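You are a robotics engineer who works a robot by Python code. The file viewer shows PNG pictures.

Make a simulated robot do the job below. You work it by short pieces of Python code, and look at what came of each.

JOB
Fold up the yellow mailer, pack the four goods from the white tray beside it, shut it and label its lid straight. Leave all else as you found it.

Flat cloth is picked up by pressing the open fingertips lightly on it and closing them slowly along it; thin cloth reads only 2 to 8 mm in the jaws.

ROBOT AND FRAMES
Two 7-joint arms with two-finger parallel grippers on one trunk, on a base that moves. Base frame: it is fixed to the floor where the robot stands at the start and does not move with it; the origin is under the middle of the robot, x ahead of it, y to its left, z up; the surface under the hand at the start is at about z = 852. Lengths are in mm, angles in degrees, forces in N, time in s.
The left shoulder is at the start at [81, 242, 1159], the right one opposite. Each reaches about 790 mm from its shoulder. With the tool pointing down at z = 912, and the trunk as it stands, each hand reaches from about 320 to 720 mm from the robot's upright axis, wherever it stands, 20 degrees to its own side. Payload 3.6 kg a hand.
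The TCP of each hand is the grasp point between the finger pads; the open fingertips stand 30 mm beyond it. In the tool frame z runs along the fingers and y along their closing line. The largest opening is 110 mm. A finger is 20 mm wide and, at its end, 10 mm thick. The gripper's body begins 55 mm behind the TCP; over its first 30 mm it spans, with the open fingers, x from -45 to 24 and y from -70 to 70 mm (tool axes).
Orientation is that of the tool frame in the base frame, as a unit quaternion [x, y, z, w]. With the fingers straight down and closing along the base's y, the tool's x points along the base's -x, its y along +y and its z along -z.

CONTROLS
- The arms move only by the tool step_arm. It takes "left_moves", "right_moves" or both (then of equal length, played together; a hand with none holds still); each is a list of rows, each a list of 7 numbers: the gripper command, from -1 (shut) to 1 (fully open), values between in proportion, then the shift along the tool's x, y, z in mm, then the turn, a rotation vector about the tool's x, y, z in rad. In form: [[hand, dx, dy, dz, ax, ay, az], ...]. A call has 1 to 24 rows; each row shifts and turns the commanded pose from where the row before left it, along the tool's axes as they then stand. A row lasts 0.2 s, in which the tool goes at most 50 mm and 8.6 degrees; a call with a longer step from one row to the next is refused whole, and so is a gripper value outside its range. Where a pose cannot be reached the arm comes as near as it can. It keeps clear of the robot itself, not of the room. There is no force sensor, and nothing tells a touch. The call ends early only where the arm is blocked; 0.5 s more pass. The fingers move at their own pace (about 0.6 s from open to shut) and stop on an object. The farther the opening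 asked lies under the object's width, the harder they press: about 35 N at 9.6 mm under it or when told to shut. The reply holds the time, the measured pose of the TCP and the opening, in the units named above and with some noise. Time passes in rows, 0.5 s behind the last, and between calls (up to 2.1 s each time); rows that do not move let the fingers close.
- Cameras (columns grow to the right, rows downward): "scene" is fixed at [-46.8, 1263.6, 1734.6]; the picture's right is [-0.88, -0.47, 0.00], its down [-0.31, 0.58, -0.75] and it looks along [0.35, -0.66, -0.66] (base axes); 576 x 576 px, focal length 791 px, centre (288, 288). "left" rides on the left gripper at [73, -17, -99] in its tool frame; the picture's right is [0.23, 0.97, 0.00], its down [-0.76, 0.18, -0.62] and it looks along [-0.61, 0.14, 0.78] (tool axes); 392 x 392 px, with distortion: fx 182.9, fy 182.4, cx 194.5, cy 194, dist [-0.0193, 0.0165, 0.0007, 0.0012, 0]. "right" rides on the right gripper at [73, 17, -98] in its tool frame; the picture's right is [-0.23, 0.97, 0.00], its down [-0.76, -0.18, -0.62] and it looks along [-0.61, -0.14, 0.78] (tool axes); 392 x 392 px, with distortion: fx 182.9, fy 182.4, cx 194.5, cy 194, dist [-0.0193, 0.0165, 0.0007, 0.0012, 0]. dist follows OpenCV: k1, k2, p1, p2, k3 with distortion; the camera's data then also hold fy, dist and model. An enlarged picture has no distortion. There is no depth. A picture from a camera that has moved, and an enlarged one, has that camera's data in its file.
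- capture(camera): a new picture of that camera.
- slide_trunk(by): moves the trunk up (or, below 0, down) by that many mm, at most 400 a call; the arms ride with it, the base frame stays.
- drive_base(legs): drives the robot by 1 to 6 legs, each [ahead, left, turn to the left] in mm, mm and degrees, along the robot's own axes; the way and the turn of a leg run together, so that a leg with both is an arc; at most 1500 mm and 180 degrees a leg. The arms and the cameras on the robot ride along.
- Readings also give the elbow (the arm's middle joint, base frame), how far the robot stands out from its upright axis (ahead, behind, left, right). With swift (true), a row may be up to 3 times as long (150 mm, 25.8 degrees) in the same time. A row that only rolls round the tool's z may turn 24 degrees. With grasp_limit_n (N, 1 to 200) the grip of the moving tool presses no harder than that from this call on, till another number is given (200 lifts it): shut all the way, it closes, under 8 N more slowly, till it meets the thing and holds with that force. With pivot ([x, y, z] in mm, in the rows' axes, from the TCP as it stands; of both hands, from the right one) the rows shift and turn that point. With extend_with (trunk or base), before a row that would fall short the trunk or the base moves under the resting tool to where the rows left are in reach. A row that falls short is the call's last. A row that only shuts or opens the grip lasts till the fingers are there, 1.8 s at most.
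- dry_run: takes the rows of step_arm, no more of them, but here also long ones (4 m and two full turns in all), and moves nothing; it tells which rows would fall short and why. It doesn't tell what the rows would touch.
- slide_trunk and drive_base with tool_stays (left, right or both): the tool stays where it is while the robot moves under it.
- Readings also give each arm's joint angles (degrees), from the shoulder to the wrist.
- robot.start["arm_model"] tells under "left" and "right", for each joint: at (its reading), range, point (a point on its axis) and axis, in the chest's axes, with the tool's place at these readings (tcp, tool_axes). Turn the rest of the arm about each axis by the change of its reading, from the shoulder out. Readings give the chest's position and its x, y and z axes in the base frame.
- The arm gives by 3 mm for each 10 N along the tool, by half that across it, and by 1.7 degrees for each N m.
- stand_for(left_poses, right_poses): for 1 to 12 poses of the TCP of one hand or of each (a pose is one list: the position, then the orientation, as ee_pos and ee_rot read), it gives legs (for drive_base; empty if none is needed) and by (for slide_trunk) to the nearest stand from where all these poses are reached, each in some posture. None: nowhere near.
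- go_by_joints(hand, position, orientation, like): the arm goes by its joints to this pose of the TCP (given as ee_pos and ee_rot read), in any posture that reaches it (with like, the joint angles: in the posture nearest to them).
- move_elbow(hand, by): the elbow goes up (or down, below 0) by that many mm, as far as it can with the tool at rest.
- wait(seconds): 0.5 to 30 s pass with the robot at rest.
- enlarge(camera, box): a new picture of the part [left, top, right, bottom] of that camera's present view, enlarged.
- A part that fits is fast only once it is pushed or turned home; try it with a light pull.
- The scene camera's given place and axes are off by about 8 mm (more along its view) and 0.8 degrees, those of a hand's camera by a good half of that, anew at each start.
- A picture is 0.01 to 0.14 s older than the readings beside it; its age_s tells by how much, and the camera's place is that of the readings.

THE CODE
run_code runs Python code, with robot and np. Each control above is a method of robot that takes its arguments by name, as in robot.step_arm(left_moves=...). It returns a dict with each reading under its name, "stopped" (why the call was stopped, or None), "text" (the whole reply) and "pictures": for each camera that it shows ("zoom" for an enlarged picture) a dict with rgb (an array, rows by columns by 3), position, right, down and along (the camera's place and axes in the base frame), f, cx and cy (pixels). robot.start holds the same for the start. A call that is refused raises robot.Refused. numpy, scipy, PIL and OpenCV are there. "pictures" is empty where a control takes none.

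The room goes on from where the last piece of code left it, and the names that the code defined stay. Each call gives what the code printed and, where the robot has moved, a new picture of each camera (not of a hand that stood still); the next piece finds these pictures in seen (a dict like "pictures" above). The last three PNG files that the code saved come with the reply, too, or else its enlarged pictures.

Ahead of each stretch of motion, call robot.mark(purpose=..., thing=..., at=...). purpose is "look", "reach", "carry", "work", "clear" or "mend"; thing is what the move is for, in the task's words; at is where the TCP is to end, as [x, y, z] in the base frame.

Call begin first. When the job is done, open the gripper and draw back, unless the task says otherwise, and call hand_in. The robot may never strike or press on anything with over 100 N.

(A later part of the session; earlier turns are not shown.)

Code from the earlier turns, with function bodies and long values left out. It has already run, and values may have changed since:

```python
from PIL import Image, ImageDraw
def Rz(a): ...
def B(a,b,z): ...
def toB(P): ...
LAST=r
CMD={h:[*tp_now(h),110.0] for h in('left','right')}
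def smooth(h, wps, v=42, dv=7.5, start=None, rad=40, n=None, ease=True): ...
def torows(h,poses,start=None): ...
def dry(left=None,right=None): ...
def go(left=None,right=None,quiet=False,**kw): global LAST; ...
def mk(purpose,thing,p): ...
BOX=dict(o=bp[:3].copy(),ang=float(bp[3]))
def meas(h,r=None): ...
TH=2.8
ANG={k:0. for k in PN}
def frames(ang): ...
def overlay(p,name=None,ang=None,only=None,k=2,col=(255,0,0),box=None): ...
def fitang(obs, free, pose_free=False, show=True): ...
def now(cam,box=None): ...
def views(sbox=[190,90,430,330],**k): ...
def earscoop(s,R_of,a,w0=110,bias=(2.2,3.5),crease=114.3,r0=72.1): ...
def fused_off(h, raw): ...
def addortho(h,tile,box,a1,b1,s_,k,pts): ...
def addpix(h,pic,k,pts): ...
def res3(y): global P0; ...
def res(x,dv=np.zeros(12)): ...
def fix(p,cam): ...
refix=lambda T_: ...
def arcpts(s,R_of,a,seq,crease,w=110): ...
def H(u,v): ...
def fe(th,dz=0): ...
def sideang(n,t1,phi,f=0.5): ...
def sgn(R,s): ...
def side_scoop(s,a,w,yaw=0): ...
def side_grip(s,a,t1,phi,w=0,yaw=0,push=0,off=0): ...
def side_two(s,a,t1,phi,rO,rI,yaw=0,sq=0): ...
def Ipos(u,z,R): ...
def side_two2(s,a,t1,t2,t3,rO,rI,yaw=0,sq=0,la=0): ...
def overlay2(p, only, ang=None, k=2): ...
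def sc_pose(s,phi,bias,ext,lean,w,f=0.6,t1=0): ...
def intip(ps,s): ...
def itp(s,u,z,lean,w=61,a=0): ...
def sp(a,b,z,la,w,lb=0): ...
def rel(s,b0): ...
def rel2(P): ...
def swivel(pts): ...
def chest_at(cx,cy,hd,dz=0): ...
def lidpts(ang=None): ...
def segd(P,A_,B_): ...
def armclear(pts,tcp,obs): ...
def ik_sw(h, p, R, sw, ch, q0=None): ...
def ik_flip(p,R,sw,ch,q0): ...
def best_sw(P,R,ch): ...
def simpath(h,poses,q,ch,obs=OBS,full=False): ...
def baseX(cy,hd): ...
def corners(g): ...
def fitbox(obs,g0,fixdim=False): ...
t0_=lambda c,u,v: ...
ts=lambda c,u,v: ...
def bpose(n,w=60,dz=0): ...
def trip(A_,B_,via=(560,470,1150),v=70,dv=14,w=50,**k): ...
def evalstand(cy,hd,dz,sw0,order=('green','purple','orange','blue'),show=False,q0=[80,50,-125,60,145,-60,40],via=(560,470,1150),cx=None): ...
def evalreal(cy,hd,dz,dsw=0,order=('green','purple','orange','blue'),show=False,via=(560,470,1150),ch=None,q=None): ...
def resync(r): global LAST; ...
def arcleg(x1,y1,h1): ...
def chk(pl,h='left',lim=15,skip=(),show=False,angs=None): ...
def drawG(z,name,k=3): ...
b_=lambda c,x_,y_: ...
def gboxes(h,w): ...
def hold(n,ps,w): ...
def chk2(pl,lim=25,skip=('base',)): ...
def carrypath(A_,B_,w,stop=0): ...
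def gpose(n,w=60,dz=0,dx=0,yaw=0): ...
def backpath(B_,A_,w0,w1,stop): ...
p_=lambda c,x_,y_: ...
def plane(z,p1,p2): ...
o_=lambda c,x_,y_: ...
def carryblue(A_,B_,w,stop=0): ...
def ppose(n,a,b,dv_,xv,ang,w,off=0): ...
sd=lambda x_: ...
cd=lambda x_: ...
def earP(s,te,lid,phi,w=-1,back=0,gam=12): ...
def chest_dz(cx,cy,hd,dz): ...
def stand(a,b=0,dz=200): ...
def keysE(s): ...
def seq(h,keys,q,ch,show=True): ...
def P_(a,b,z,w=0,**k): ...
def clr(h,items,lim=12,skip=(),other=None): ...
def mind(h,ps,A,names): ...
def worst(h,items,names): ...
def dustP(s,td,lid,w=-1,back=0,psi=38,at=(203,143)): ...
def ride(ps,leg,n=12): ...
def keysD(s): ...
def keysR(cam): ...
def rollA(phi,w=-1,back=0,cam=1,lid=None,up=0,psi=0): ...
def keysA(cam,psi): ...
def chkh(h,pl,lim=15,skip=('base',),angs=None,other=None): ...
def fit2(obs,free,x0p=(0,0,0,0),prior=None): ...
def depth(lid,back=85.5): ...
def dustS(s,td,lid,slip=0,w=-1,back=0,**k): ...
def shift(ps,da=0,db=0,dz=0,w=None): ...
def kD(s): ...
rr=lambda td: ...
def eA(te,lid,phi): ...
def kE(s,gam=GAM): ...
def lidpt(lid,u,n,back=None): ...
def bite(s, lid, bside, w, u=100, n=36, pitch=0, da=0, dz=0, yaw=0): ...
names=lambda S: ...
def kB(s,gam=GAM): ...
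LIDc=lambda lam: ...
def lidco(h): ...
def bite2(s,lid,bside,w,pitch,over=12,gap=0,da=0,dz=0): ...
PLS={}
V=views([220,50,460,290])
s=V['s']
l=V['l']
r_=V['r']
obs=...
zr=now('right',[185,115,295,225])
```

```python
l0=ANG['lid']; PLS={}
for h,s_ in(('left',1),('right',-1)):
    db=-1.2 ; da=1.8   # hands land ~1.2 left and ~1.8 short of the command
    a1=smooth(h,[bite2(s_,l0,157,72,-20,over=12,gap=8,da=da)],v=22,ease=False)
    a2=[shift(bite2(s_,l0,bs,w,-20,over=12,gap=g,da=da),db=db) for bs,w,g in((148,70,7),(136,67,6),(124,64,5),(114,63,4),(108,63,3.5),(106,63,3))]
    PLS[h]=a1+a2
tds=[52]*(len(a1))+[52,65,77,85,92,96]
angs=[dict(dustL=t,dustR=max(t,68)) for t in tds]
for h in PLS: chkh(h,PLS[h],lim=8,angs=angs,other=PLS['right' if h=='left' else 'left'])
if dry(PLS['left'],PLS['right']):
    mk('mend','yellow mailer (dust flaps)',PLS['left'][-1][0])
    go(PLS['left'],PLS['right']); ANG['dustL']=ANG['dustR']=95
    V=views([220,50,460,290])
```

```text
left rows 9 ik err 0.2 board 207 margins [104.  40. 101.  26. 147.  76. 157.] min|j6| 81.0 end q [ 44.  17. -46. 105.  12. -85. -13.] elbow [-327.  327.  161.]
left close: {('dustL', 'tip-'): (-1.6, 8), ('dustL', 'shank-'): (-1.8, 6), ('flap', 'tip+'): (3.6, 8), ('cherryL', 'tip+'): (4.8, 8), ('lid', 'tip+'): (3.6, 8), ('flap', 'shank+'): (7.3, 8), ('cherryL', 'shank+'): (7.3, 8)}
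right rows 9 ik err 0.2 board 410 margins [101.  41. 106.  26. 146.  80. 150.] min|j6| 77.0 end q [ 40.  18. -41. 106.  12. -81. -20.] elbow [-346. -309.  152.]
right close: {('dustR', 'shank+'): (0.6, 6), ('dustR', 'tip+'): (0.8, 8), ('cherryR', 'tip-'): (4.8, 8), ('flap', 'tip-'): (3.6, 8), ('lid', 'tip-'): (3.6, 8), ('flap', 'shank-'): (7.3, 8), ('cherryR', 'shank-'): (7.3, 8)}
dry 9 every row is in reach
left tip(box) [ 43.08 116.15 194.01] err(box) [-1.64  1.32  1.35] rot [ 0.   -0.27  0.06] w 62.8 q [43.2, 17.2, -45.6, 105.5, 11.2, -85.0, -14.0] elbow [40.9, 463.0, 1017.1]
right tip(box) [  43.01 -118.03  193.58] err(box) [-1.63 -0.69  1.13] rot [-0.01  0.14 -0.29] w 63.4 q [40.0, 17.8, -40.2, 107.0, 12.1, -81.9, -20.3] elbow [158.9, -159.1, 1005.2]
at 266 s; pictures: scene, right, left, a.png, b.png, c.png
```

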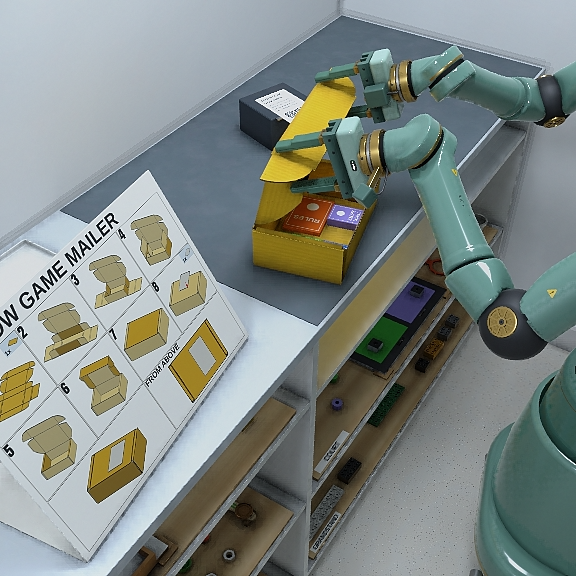

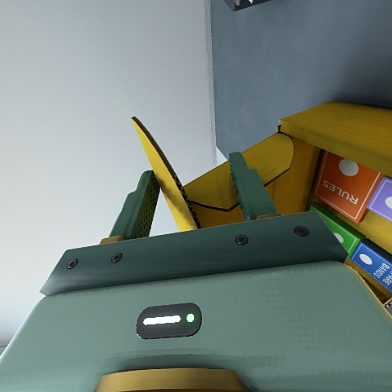

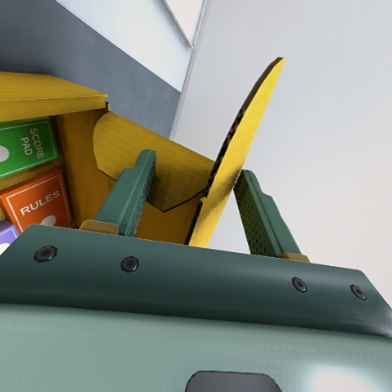

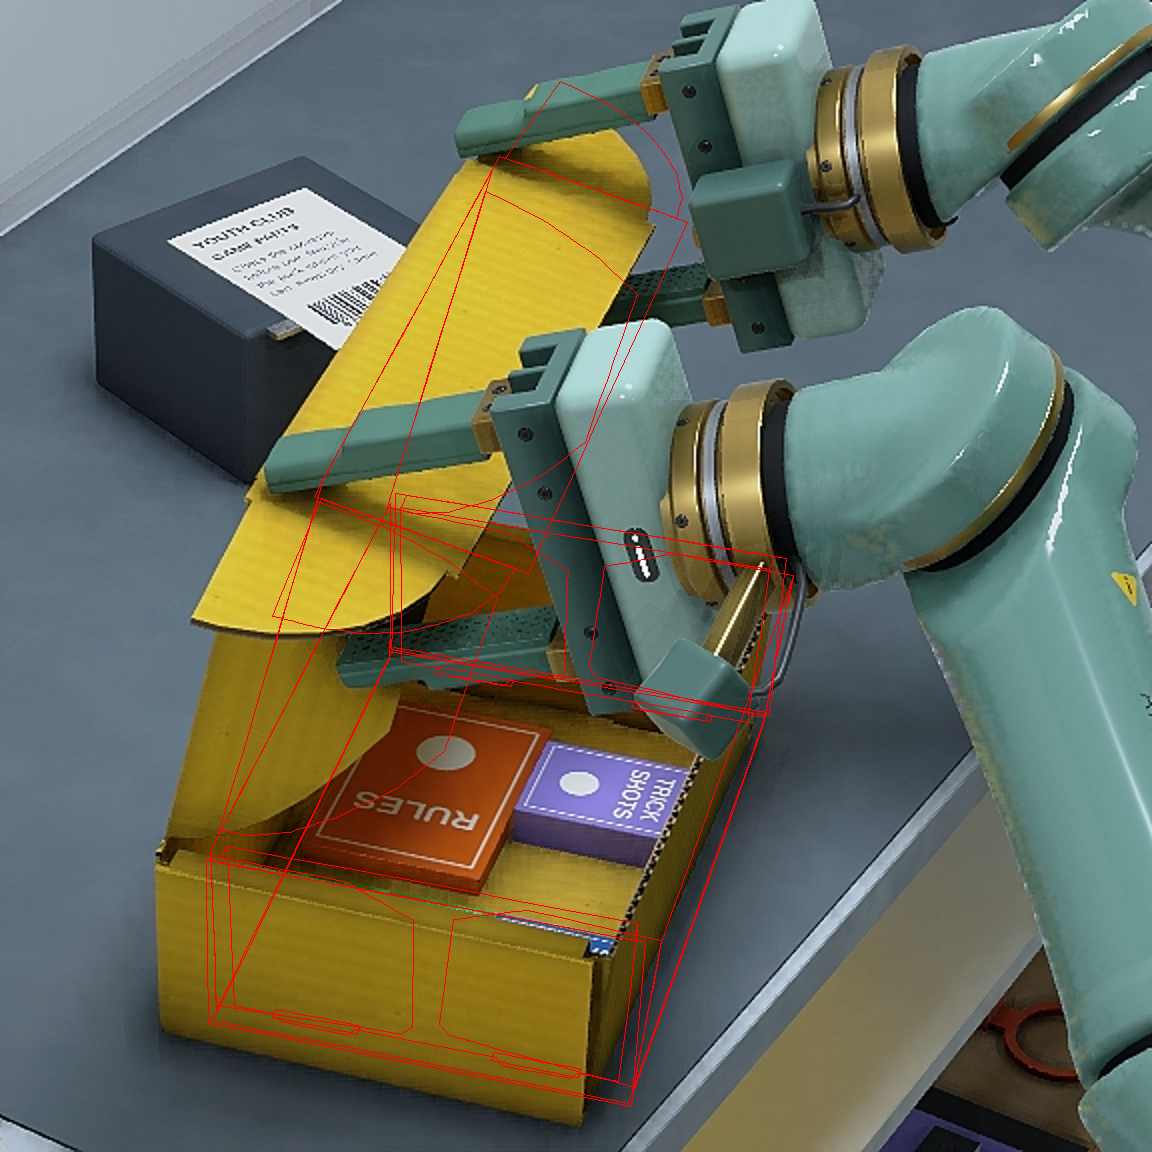

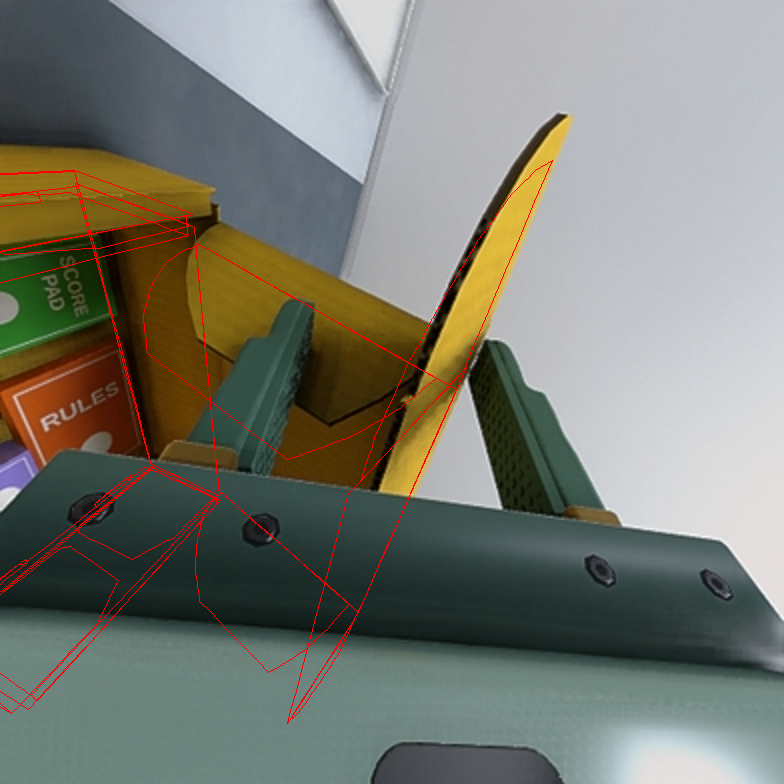

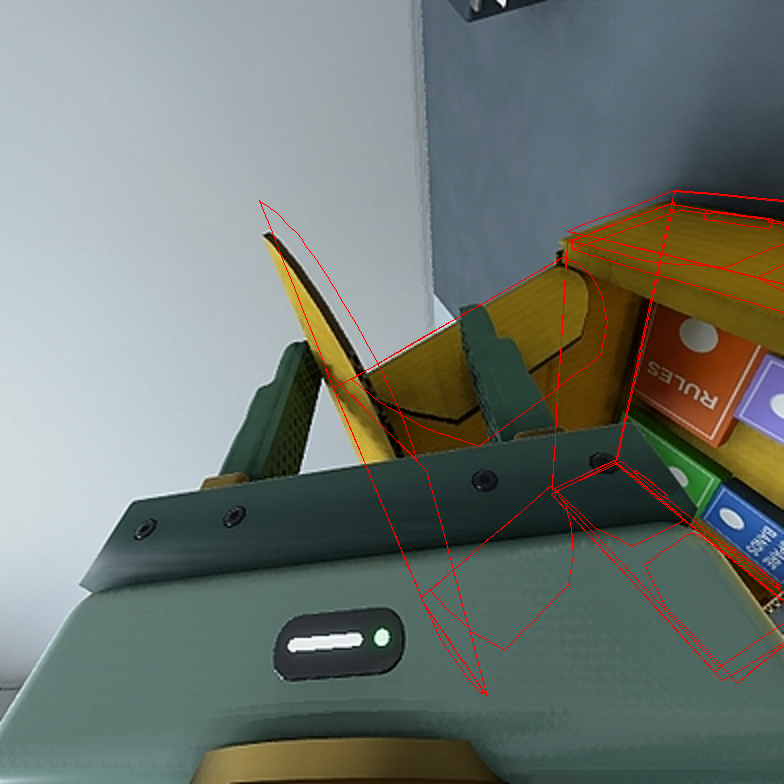

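```python
s=V['s']; l=V['l']; r_=V['r']
obs=[(s,'cherryL',(310.5,184.3),*H(191,621)),(s,'flap',(375.8,118.4),*H(458,576)),(s,'flap',(375.8,-118.4,-TH),*H(653,226)),
 (s,'outerL',(-77.2,121.6,-TH),*H(582,1122)),(s,'outerL',(-77.2,194.8,-TH),*H(593,959)),(s,'outerL',(77.2,194.8,-TH),*H(156,867)),(s,'outerL',(77.2,121.6,-TH),*H(162,1029)),
 (s,'dustL',(215,172,-TH),*H(390,730)),(s,'back',(148.7,115.3),*H(160,853)),
 (l,'cherryL',(310.5,184.3),*H(567,115)),(l,'outerL',(77.2,194.8,-TH),*H(216,189)),(l,'outerL',(77.2,121.6,-TH),*H(105,150)),(l,'dustL',(281,172),*H(330,424)),(l,'dustL',(215,172),*H(197,338)),
 (r_,'cherryR',(310.5,-184.3),*H(266,235)),(r_,'outerR',(77.2,-194.8,-TH),*H(561,241)),(r_,'outerR',(77.2,-121.6,-TH),*H(671,202)),(r_,'dustR',(281,-172),*H(457,422)),(r_,'dustR',(215,-172),*H(583,335))]
fitang(obs,['lid','flap','dustL','dustR'],True)
for h in('left','right'):
    p,R=meas(h); w=63; tip=toB(p+R@[0,0,30]); Rb=Rz(-BOX['ang'])@R; up=Rb[:,1]*np.sign(Rb[2,1]); c=lidpt(ANG['lid'],155.3,0)
    ut=tip+up*w/2; d=ut-np.array([c[0],ut[1],c[2]]); print(h,'tip',tip,'over',(d@Rb[:,2]).round(1),'gap',(d@up-1.4).round(1),'yaw',np.degrees(np.arctan2(Rb[1,2],Rb[0,2])).round(1))
overlay(s,'a.png'); overlay(l,'b.png'); overlay(r_,'c.png')
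```

```text
{'lid': np.float64(12.9), 'flap': np.float64(89.3), 'dustL': np.float64(107.2), 'dustR': np.float64(78.7), 'da': np.float64(10.1), 'db': np.float64(11.4), 'dth': np.float64(-2.6)} max res 2.7 {'o': array([441.02, 231.56, 855.3 ]), 'ang': np.float64(9.858746248239127)}
left tip [ 28.26 106.17 194.01] over -6.6 gap -3.3 yaw 2.6
right tip [  38.76 -127.77  193.58] over 3.6 gap -0.1 yaw 2.3
at 266 s; pictures: a.png, b.png, c.png
```

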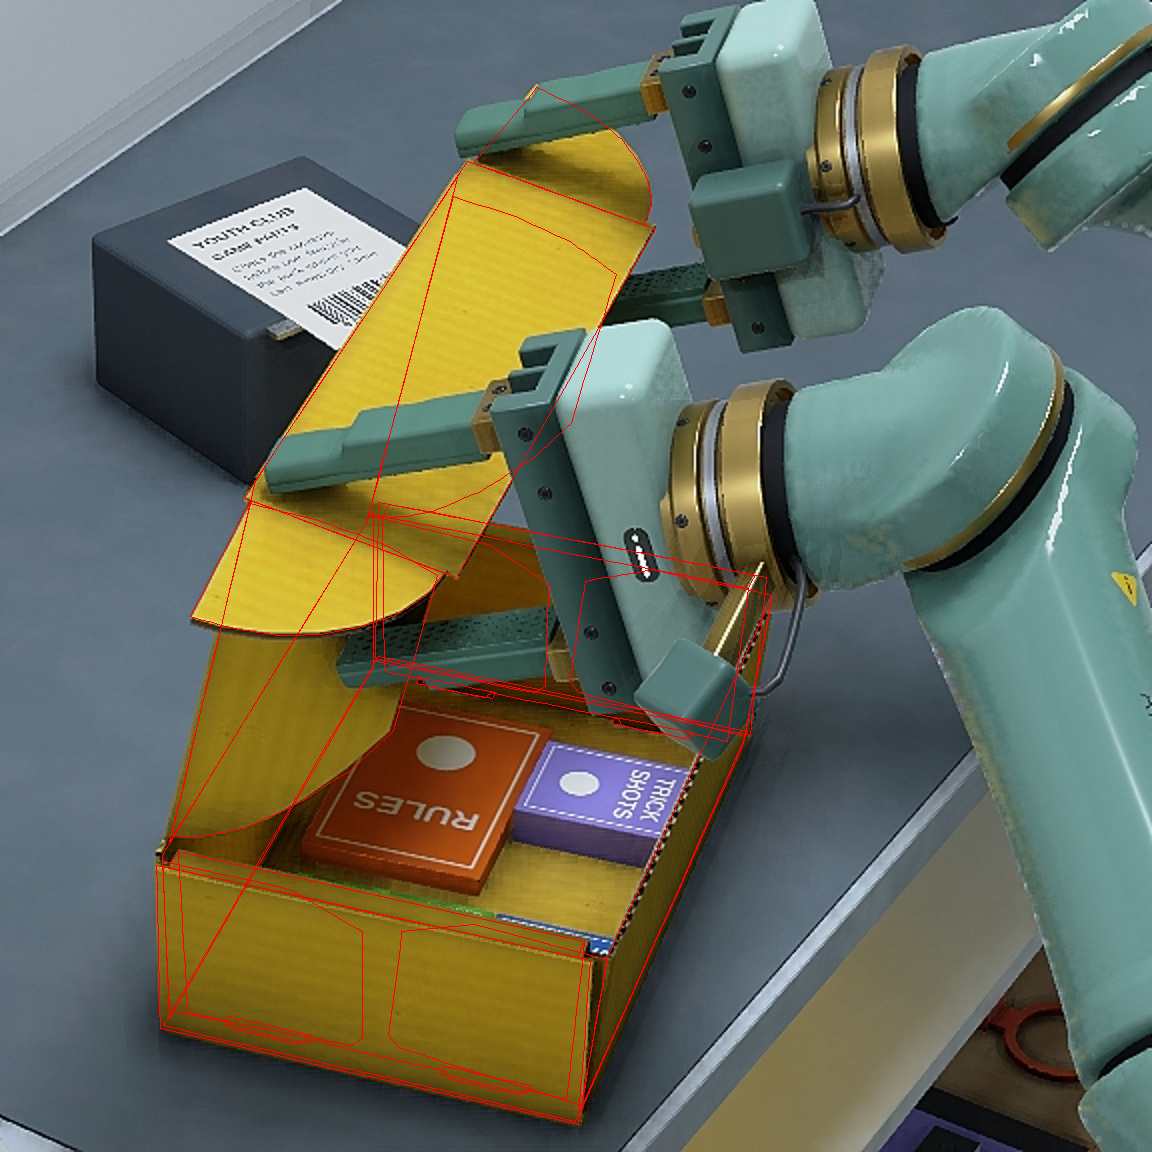

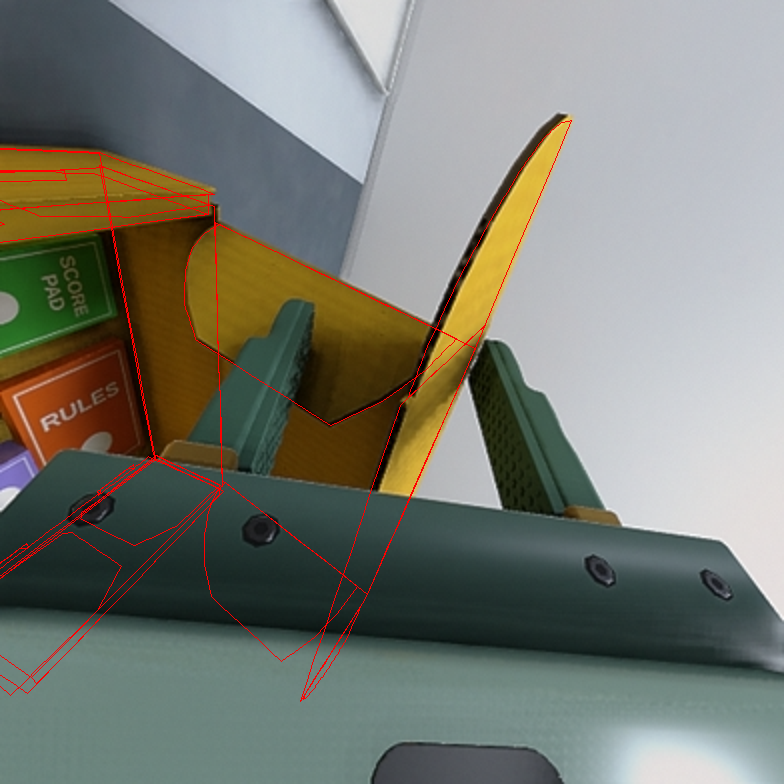

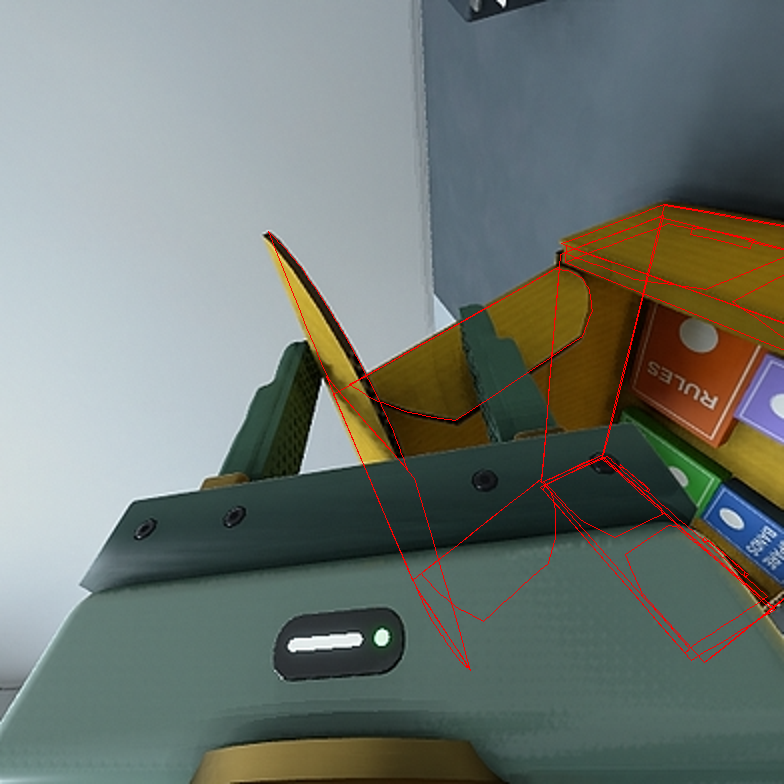

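```python
def lowco(h,ps=None):
    p,R=(ps or meas(h))[:2]; w=ps[2] if ps else LAST[h+'_grip_width']; Rb=Rz(-BOX['ang'])@R; up=Rb[:,1]*np.sign(Rb[2,1]); tip=toB(p+R@[0,0,30])-up*(w/2+5)
    Rl,tl=frames(ANG)['lid']; c=Rl.T@(tip-tl); return c[0]-148.7,c[2]+TH/2,abs(tip[1])-10
def hook(u,n,over=11,gap=2.5):
    # relative angle (deg) and opening so that the upper finger lies gap above the ridge, over past it
    du=155.3-u; L_=np.hypot(du,n); rel=np.degrees(np.arctan2(n,du)+np.arcsin(over/L_)); return rel,np.sqrt(L_**2-over**2)+TH/2+gap-5
ERR={h:(meas(h)[0]-CMD[h][0]) for h in('left','right')}
HK={}; PLS={}; th0=ANG['back']+ANG['lid']-90
for h,s_ in(('left',1),('right',-1)):
    u,n,bs=lowco(h); n+=1.5; rel,w=hook(u,n); HK[h]=(u,n,rel,w); print(h,np.round([u,n,bs,rel,w],1),'pitch',round(th0-rel,1))
    def ps_(f,fb,ww): 
        q=bite(s_,ANG['lid'],bs+(105.5-bs)*fb,ww,u=u,n=n-1.5*(1-fb),pitch=-20+(th0-rel+20)*f,yaw=s_*2.4*(1-f)); return (q[0]-ERR[h],q[1],q[2])
    PLS[h]=[ps_(0.1,0.03,w+1),ps_(0.4,0.3,w+1),ps_(0.75,0.7,w+1),ps_(1,0.95,w+1),ps_(1,1,w+1)]
for h in PLS: chkh(h,PLS[h],lim=8,skip=('base','dustL','dustR'),other=PLS['right' if h=='left' else 'left'])
dry(PLS['left'],PLS['right'])
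print([np.round(torows(h,PLS[h]),2) for h in PLS])
```

```text
left [99.3 43.6 95.6 46.8 69.1] pitch -35.0
right [ 96.6  33.8 118.3  39.3  65.8] pitch -27.5
left rows 5 ik err 0.0 board 217 margins [110.  38. 102.  39. 129.  67. 150.] min|j6| 86.0 end q [ 49.  15. -39. 100.  35. -97. -22.] elbow [-328.  288.  180.]
left close: {('lid', 'tip+'): (2.8, 2), ('flap', 'tip+'): (2.7, 1), ('cherryL', 'tip+'): (4.1, 1)}
right rows 5 ik err 0.1 board 393 margins [107.  34. 107.  38. 145.  72. 151.] min|j6| 82.0 end q [ 43.  11. -38. 102.  19. -92. -21.] elbow [-326. -301.  157.]
right close: {('flap', 'tip-'): (2.9, 1), ('cherryR', 'tip-'): (4.1, 0), ('lid', 'tip-'): (3.2, 3), ('flap', 'shank-'): (7.9, 3), ('cherryR', 'shank-'): (8.0, 4)}
dry 5 every row is in reach
[array([[ 0.27, -0.14,  4.52,  1.19,  0.03, -0.01,  0.  ],
       [ 0.27,  2.91,  2.05,  2.99,  0.08, -0.01,  0.01],
       [ 0.27,  4.27,  2.26,  3.41,  0.09, -0.01,  0.01],
       [ 0.27,  2.71,  1.64,  2.44,  0.07, -0.01,  0.01],
       [ 0.27,  0.49, -0.05, -0.05,  0.  ,  0.  ,  0.  ]]), array([[ 0.21,  0.1 , -1.97,  0.38, -0.01,  0.01,  0.  ],
       [ 0.21, -3.76, -0.98,  1.31, -0.04,  0.01,  0.  ],
       [ 0.21, -5.48, -1.04,  1.41, -0.05,  0.01,  0.01],
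       [ 0.21, -3.47, -0.75,  1.  , -0.03,  0.01,  0.  ],
       [ 0.21, -0.64,  0.05, -0.06,  0.  ,  0.  ,  0.  ]])]
at 266 s; pictures: scene
```

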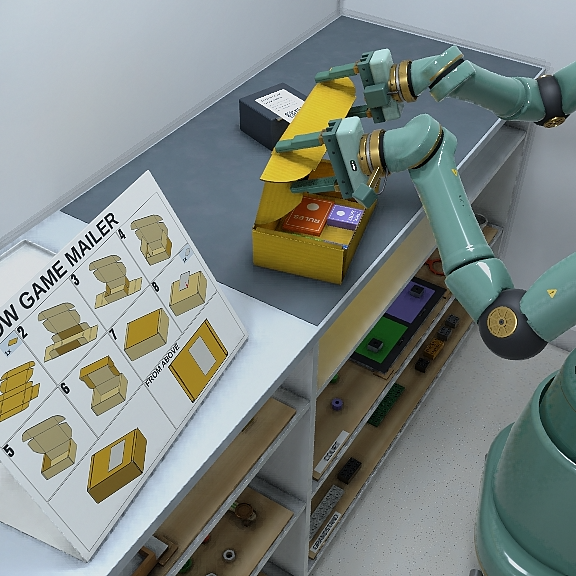

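```python
mk('mend','yellow mailer (dust flaps)',PLS['left'][-1][0])
go(PLS['left'],PLS['right']); ANG['dustL']=ANG['dustR']=95
V=views([210,50,450,290])
```

```text
left tip(box) [ 36.19 114.48 195.39] err(box) [-3.14  0.26  4.31] rot [ 0.03 -0.48 -0.12] w 70.7 q [49.3, 15.2, -39.3, 101.3, 35.0, -97.6, -20.7] elbow [70.5, 461.9, 1036.8]
right tip(box) [  40.49 -114.88  191.56] err(box) [-3.51 -0.17 -0.22] rot [-0.27 -0.09  0.2 ] w 66.6 q [42.9, 11.5, -37.8, 103.2, 19.2, -92.7, -20.9] elbow [170.2, -122.4, 1007.4]
at 268 s; pictures: scene, right, left, a.png, b.png, c.png
```

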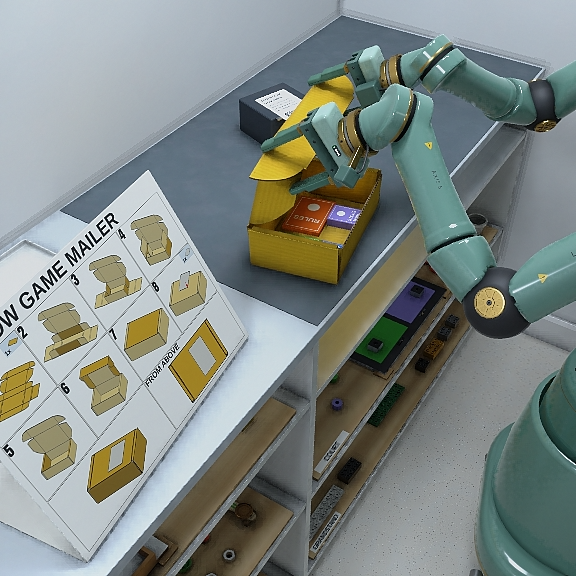

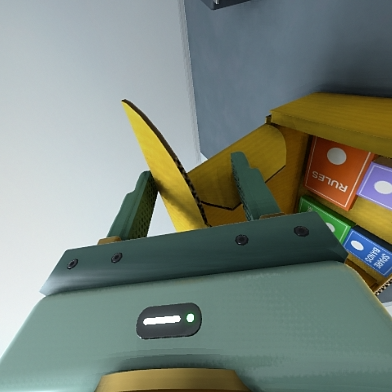

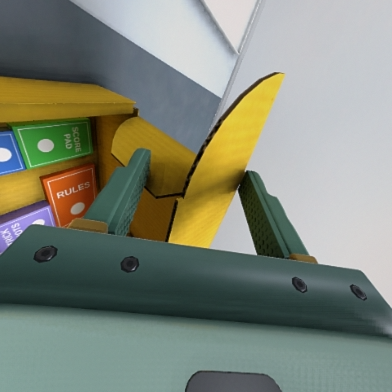

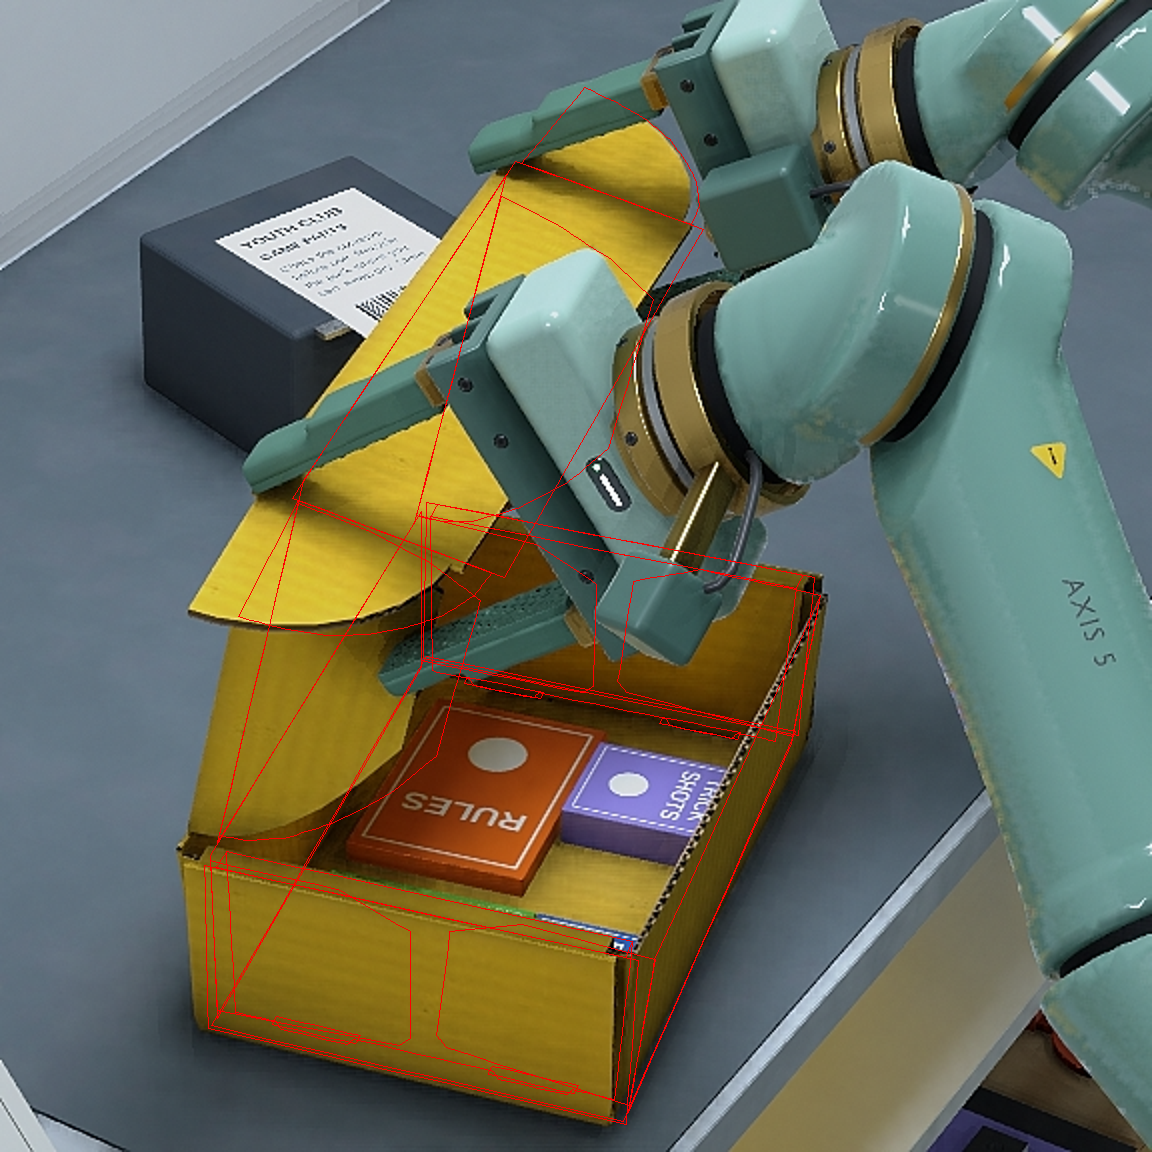

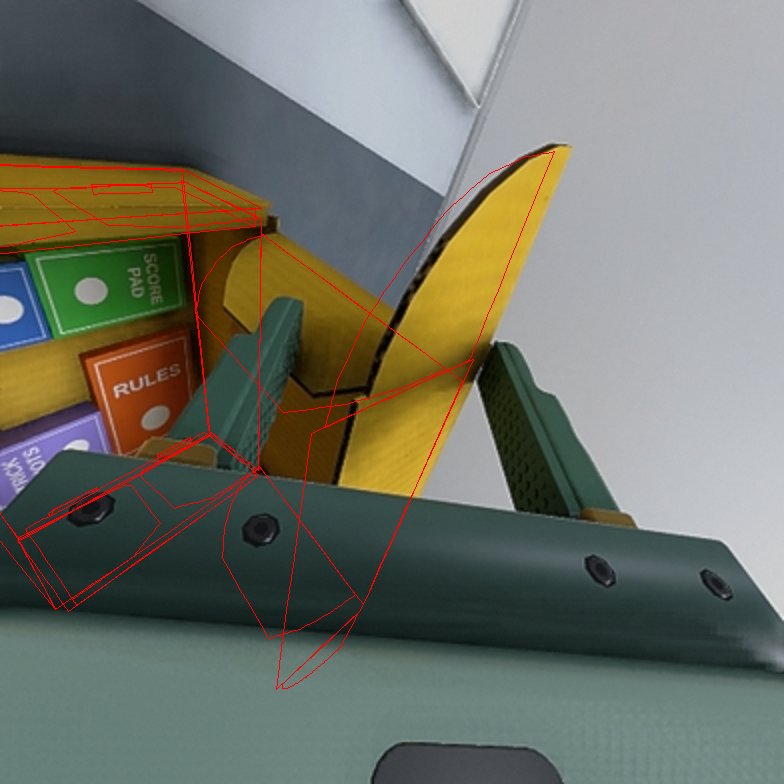

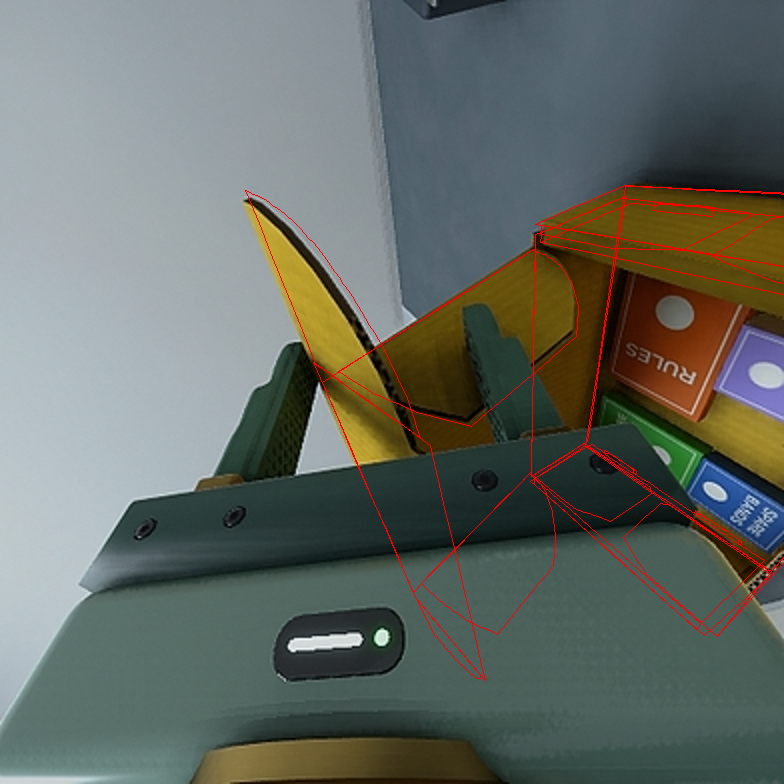

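```python
s=V['s']; l=V['l']; r_=V['r']
obs=[(s,'cherryL',(310.5,184.3),*H(189,612)),(s,'flap',(375.8,118.4),*H(462,572)),
 (s,'outerL',(-77.2,121.6,-TH),*H(611,1122)),(s,'outerL',(-77.2,194.8,-TH),*H(617,957)),(s,'outerL',(77.2,194.8,-TH),*H(181,865)),(s,'outerL',(77.2,121.6,-TH),*H(197,1026)),
 (s,'outerR',(-77.2,-194.8),*H(821,577)),(s,'front',(-146.3,-115.3),*H(824,596)),
 (s,'dustL',(215,172,-TH),*H(402,750)),(s,'back',(148.7,115.3),*H(181,851)),
 (l,'cherryL',(310.5,184.3),*H(569,146)),(l,'outerL',(77.2,194.8,-TH),*H(272,203)),(l,'outerL',(77.2,121.6,-TH),*H(188,168)),(l,'dustL',(281,172),*H(313,396)),(l,'dustL',(215,172),*H(223,304)),
 (r_,'cherryR',(310.5,-184.3),*H(245,201)),(r_,'outerR',(77.2,-194.8,-TH),*H(535,224)),(r_,'outerR',(77.2,-121.6,-TH),*H(622,187)),(r_,'dustR',(281,-172),*H(467,419)),(r_,'dustR',(215,-172),*H(575,330))]
fit2(obs,['back','lid','flap','dustL','dustR'])
zs=now('scene',[235,115,335,215]); overlay(zs,'a.png',only=['none']); 
Image.fromarray(now('left',[205,135,285,215])['rgb']).resize((784,784),Image.BICUBIC).save('b.png')
Image.fromarray(now('scene',[235,195,385,295])['rgb']).resize((1152,1152),Image.BICUBIC).save('c.png')
```

```text
{'back': np.float64(84.4), 'lid': np.float64(17.0), 'flap': np.float64(89.0), 'dustL': np.float64(96.2), 'dustR': np.float64(92.4), 'da': np.float64(2.2), 'db': np.float64(2.2), 'dth': np.float64(-1.6), 'pitch': np.float64(0.0)} 3.5
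at 268 s; pictures: a.png, b.png, c.png
```

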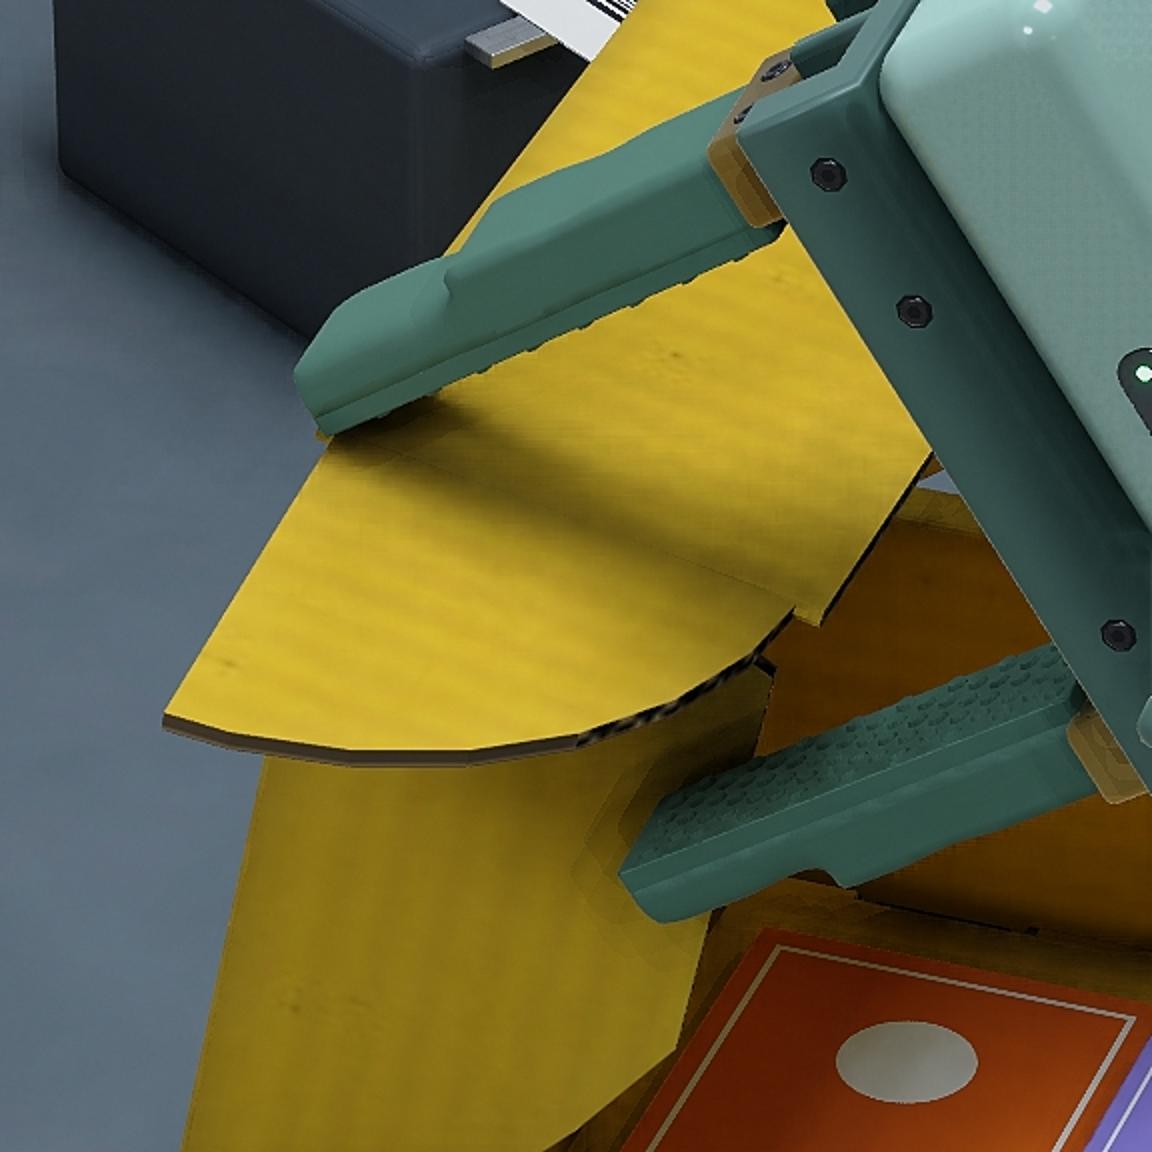

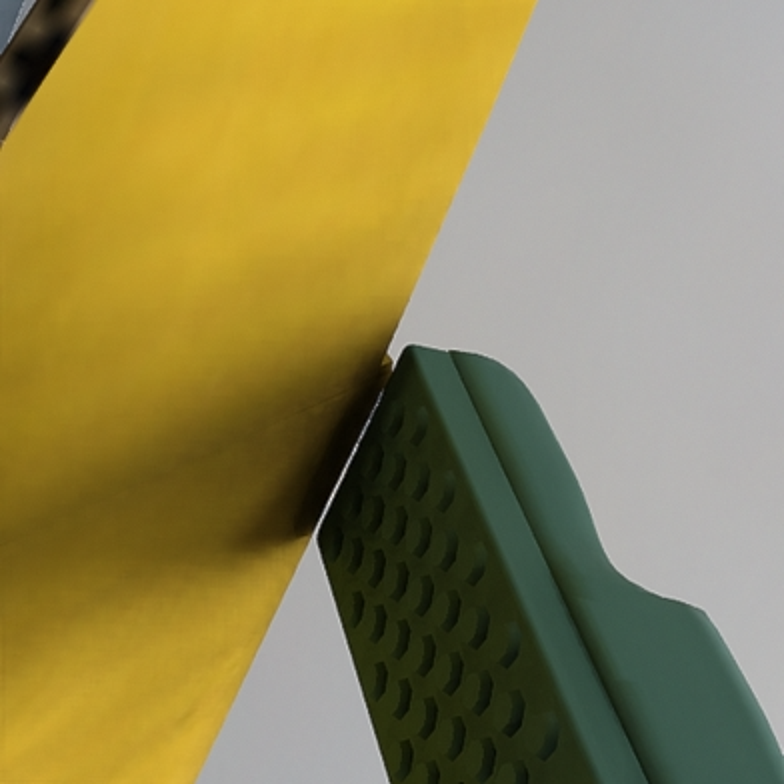

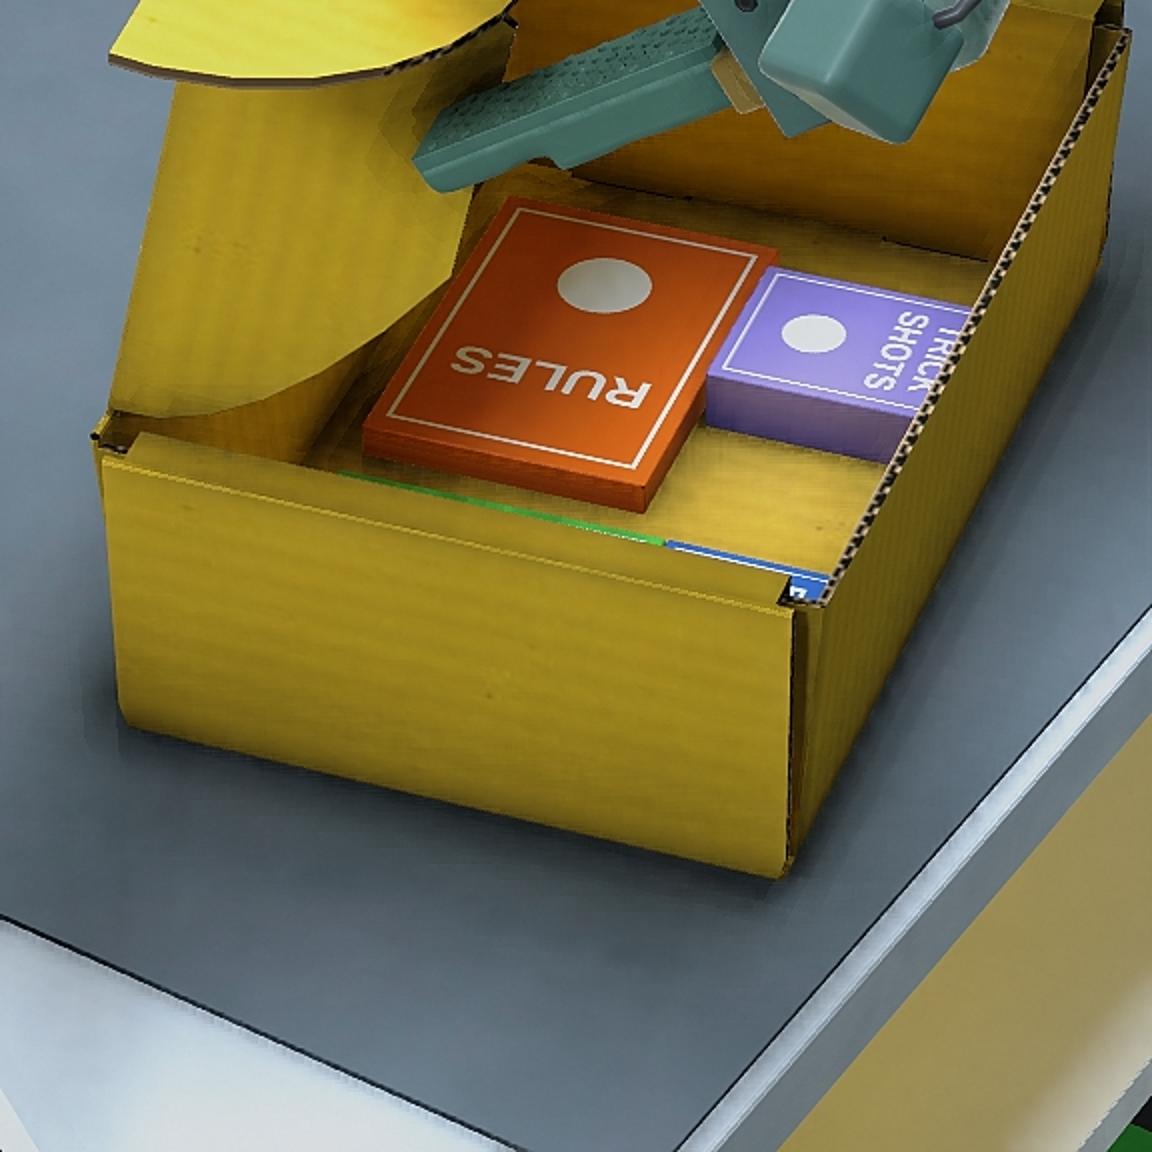

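```python
fitang(obs,['back','lid','flap','dustL','dustR','front'],True)
def hookstate():
    for h in('left','right'):
        p,R=meas(h); w=LAST[h+'_grip_width']; tip=toB(p+R@[0,0,30]); Rb=Rz(-BOX['ang'])@R; up=Rb[:,1]*np.sign(Rb[2,1]); c=lidpt(ANG['lid'],155.3,0)
        ut=tip+up*w/2; d=ut-np.array([c[0],ut[1],c[2]]); print(h,'over',(d@Rb[:,2]).round(1),'gap',(d@up-1.4).round(1),'yaw',np.degrees(np.arctan2(Rb[1,2],Rb[0,2])).round(1),'pitch',np.degrees(np.arcsin(Rb[2,2])).round(1),'low u,n,b',np.round(lowco(h),1))
hookstate()
overlay(s,'a.png'); overlay(l,'b.png'); overlay(r_,'c.png')
```

```text
{'back': np.float64(84.5), 'lid': np.float64(16.9), 'flap': np.float64(89.0), 'dustL': np.float64(96.2), 'dustR': np.float64(92.5), 'front': np.float64(84.9), 'da': np.float64(2.4), 'db': np.float64(2.2), 'dth': np.float64(-1.5)} max res 3.5 {'o': array([442.98, 234.13, 855.3 ]), 'ang': np.float64(8.339539617541824)}
left over -2.0 gap -1.1 yaw 1.4 pitch -34.5 low u,n,b [104.3  55.6 102.6]
right over 4.6 gap -1.2 yaw 1.6 pitch -27.4 low u,n,b [ 96.7  41.2 106.7]
at 268 s; pictures: a.png, b.png, c.png
```

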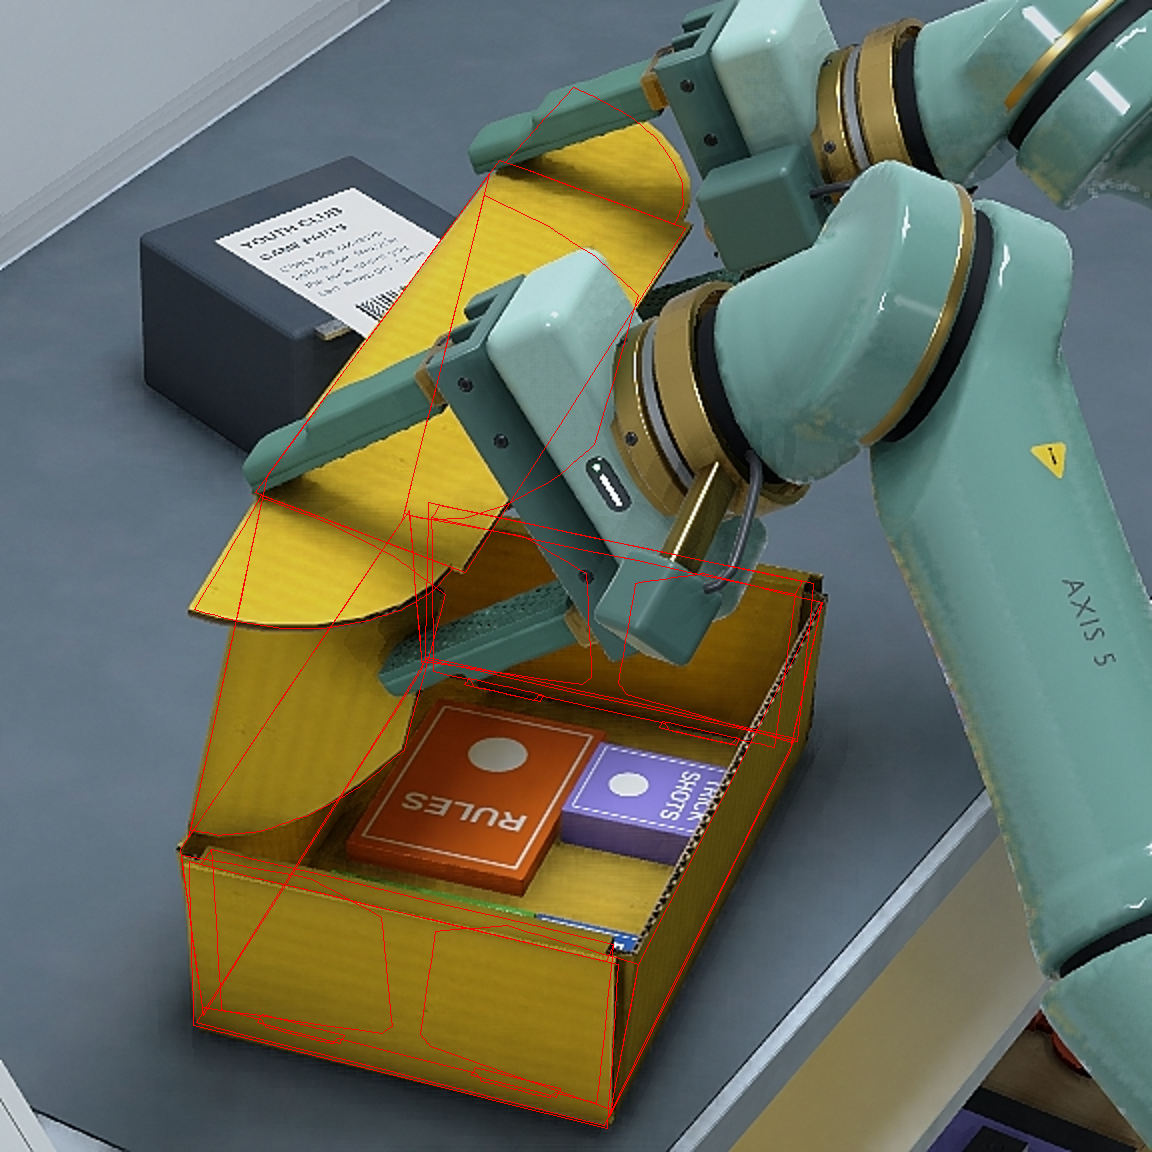

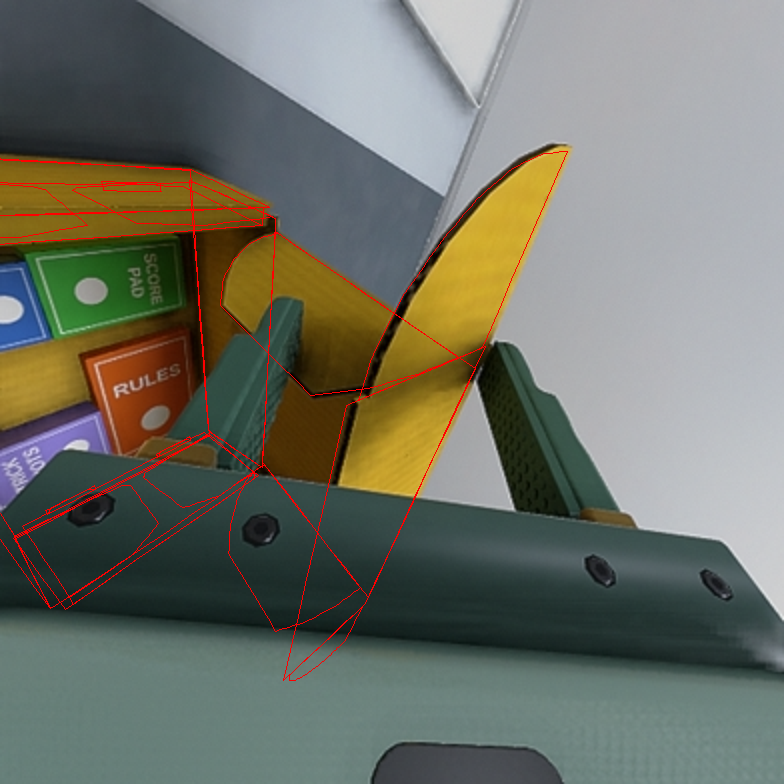

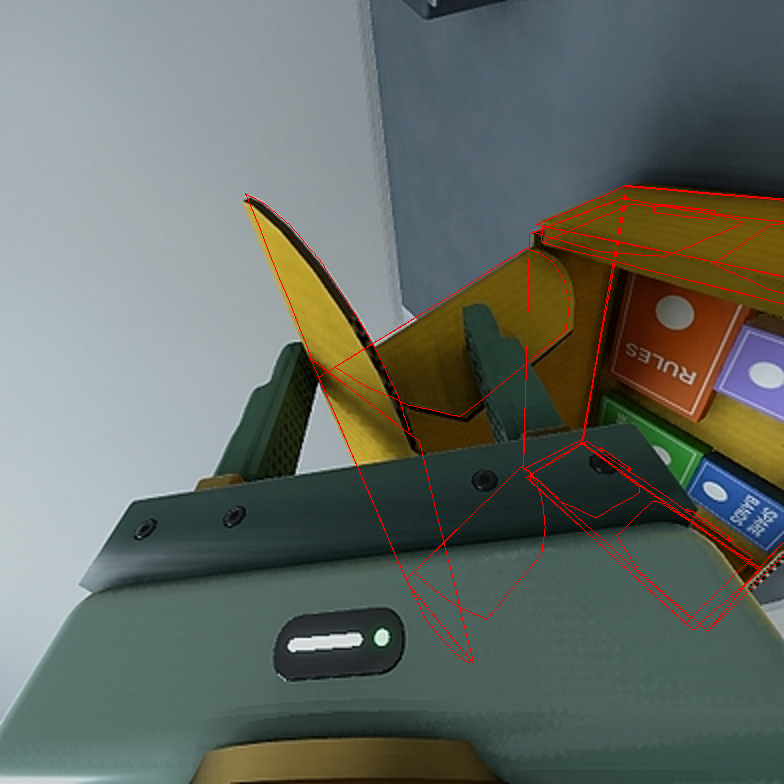

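```python
PLS={}
for h,dw,adv in(('left',12,8),('right',6,4)):
    p,R,w=CMD[h]; up=R[:,1]*np.sign(R[2,1]); q=p+up*(dw/2+(1 if h=='left' else 0))
    PLS[h]=[(q,R,w+dw),(q,R,w+dw),(q+R[:,2]*adv*0.6,R,w+dw),(q+R[:,2]*adv,R,w+dw)]
mk('mend','yellow mailer (lid)',PLS['left'][-1][0])
go(PLS['left'],PLS['right'])
V=views([210,50,450,290])
```

```text
left tip(box) [ 43.13 114.88 192.43] err(box) [-1.27  1.7   0.41] rot [-0.03 -0.03 -0.19] w 81.9 q [50.6, 14.9, -39.4, 98.4, 35.2, -95.8, -21.9] elbow [75.0, 462.7, 1042.5]
right tip(box) [  48.01 -115.36  191.94] err(box) [-1.58  0.25 -0.56] rot [-0.05  0.11  0.15] w 72.5 q [43.6, 11.3, -37.6, 102.1, 19.4, -92.2, -21.1] elbow [172.1, -123.4, 1011.8]
at 269 s; pictures: scene, right, left, a.png, b.png, c.png
```

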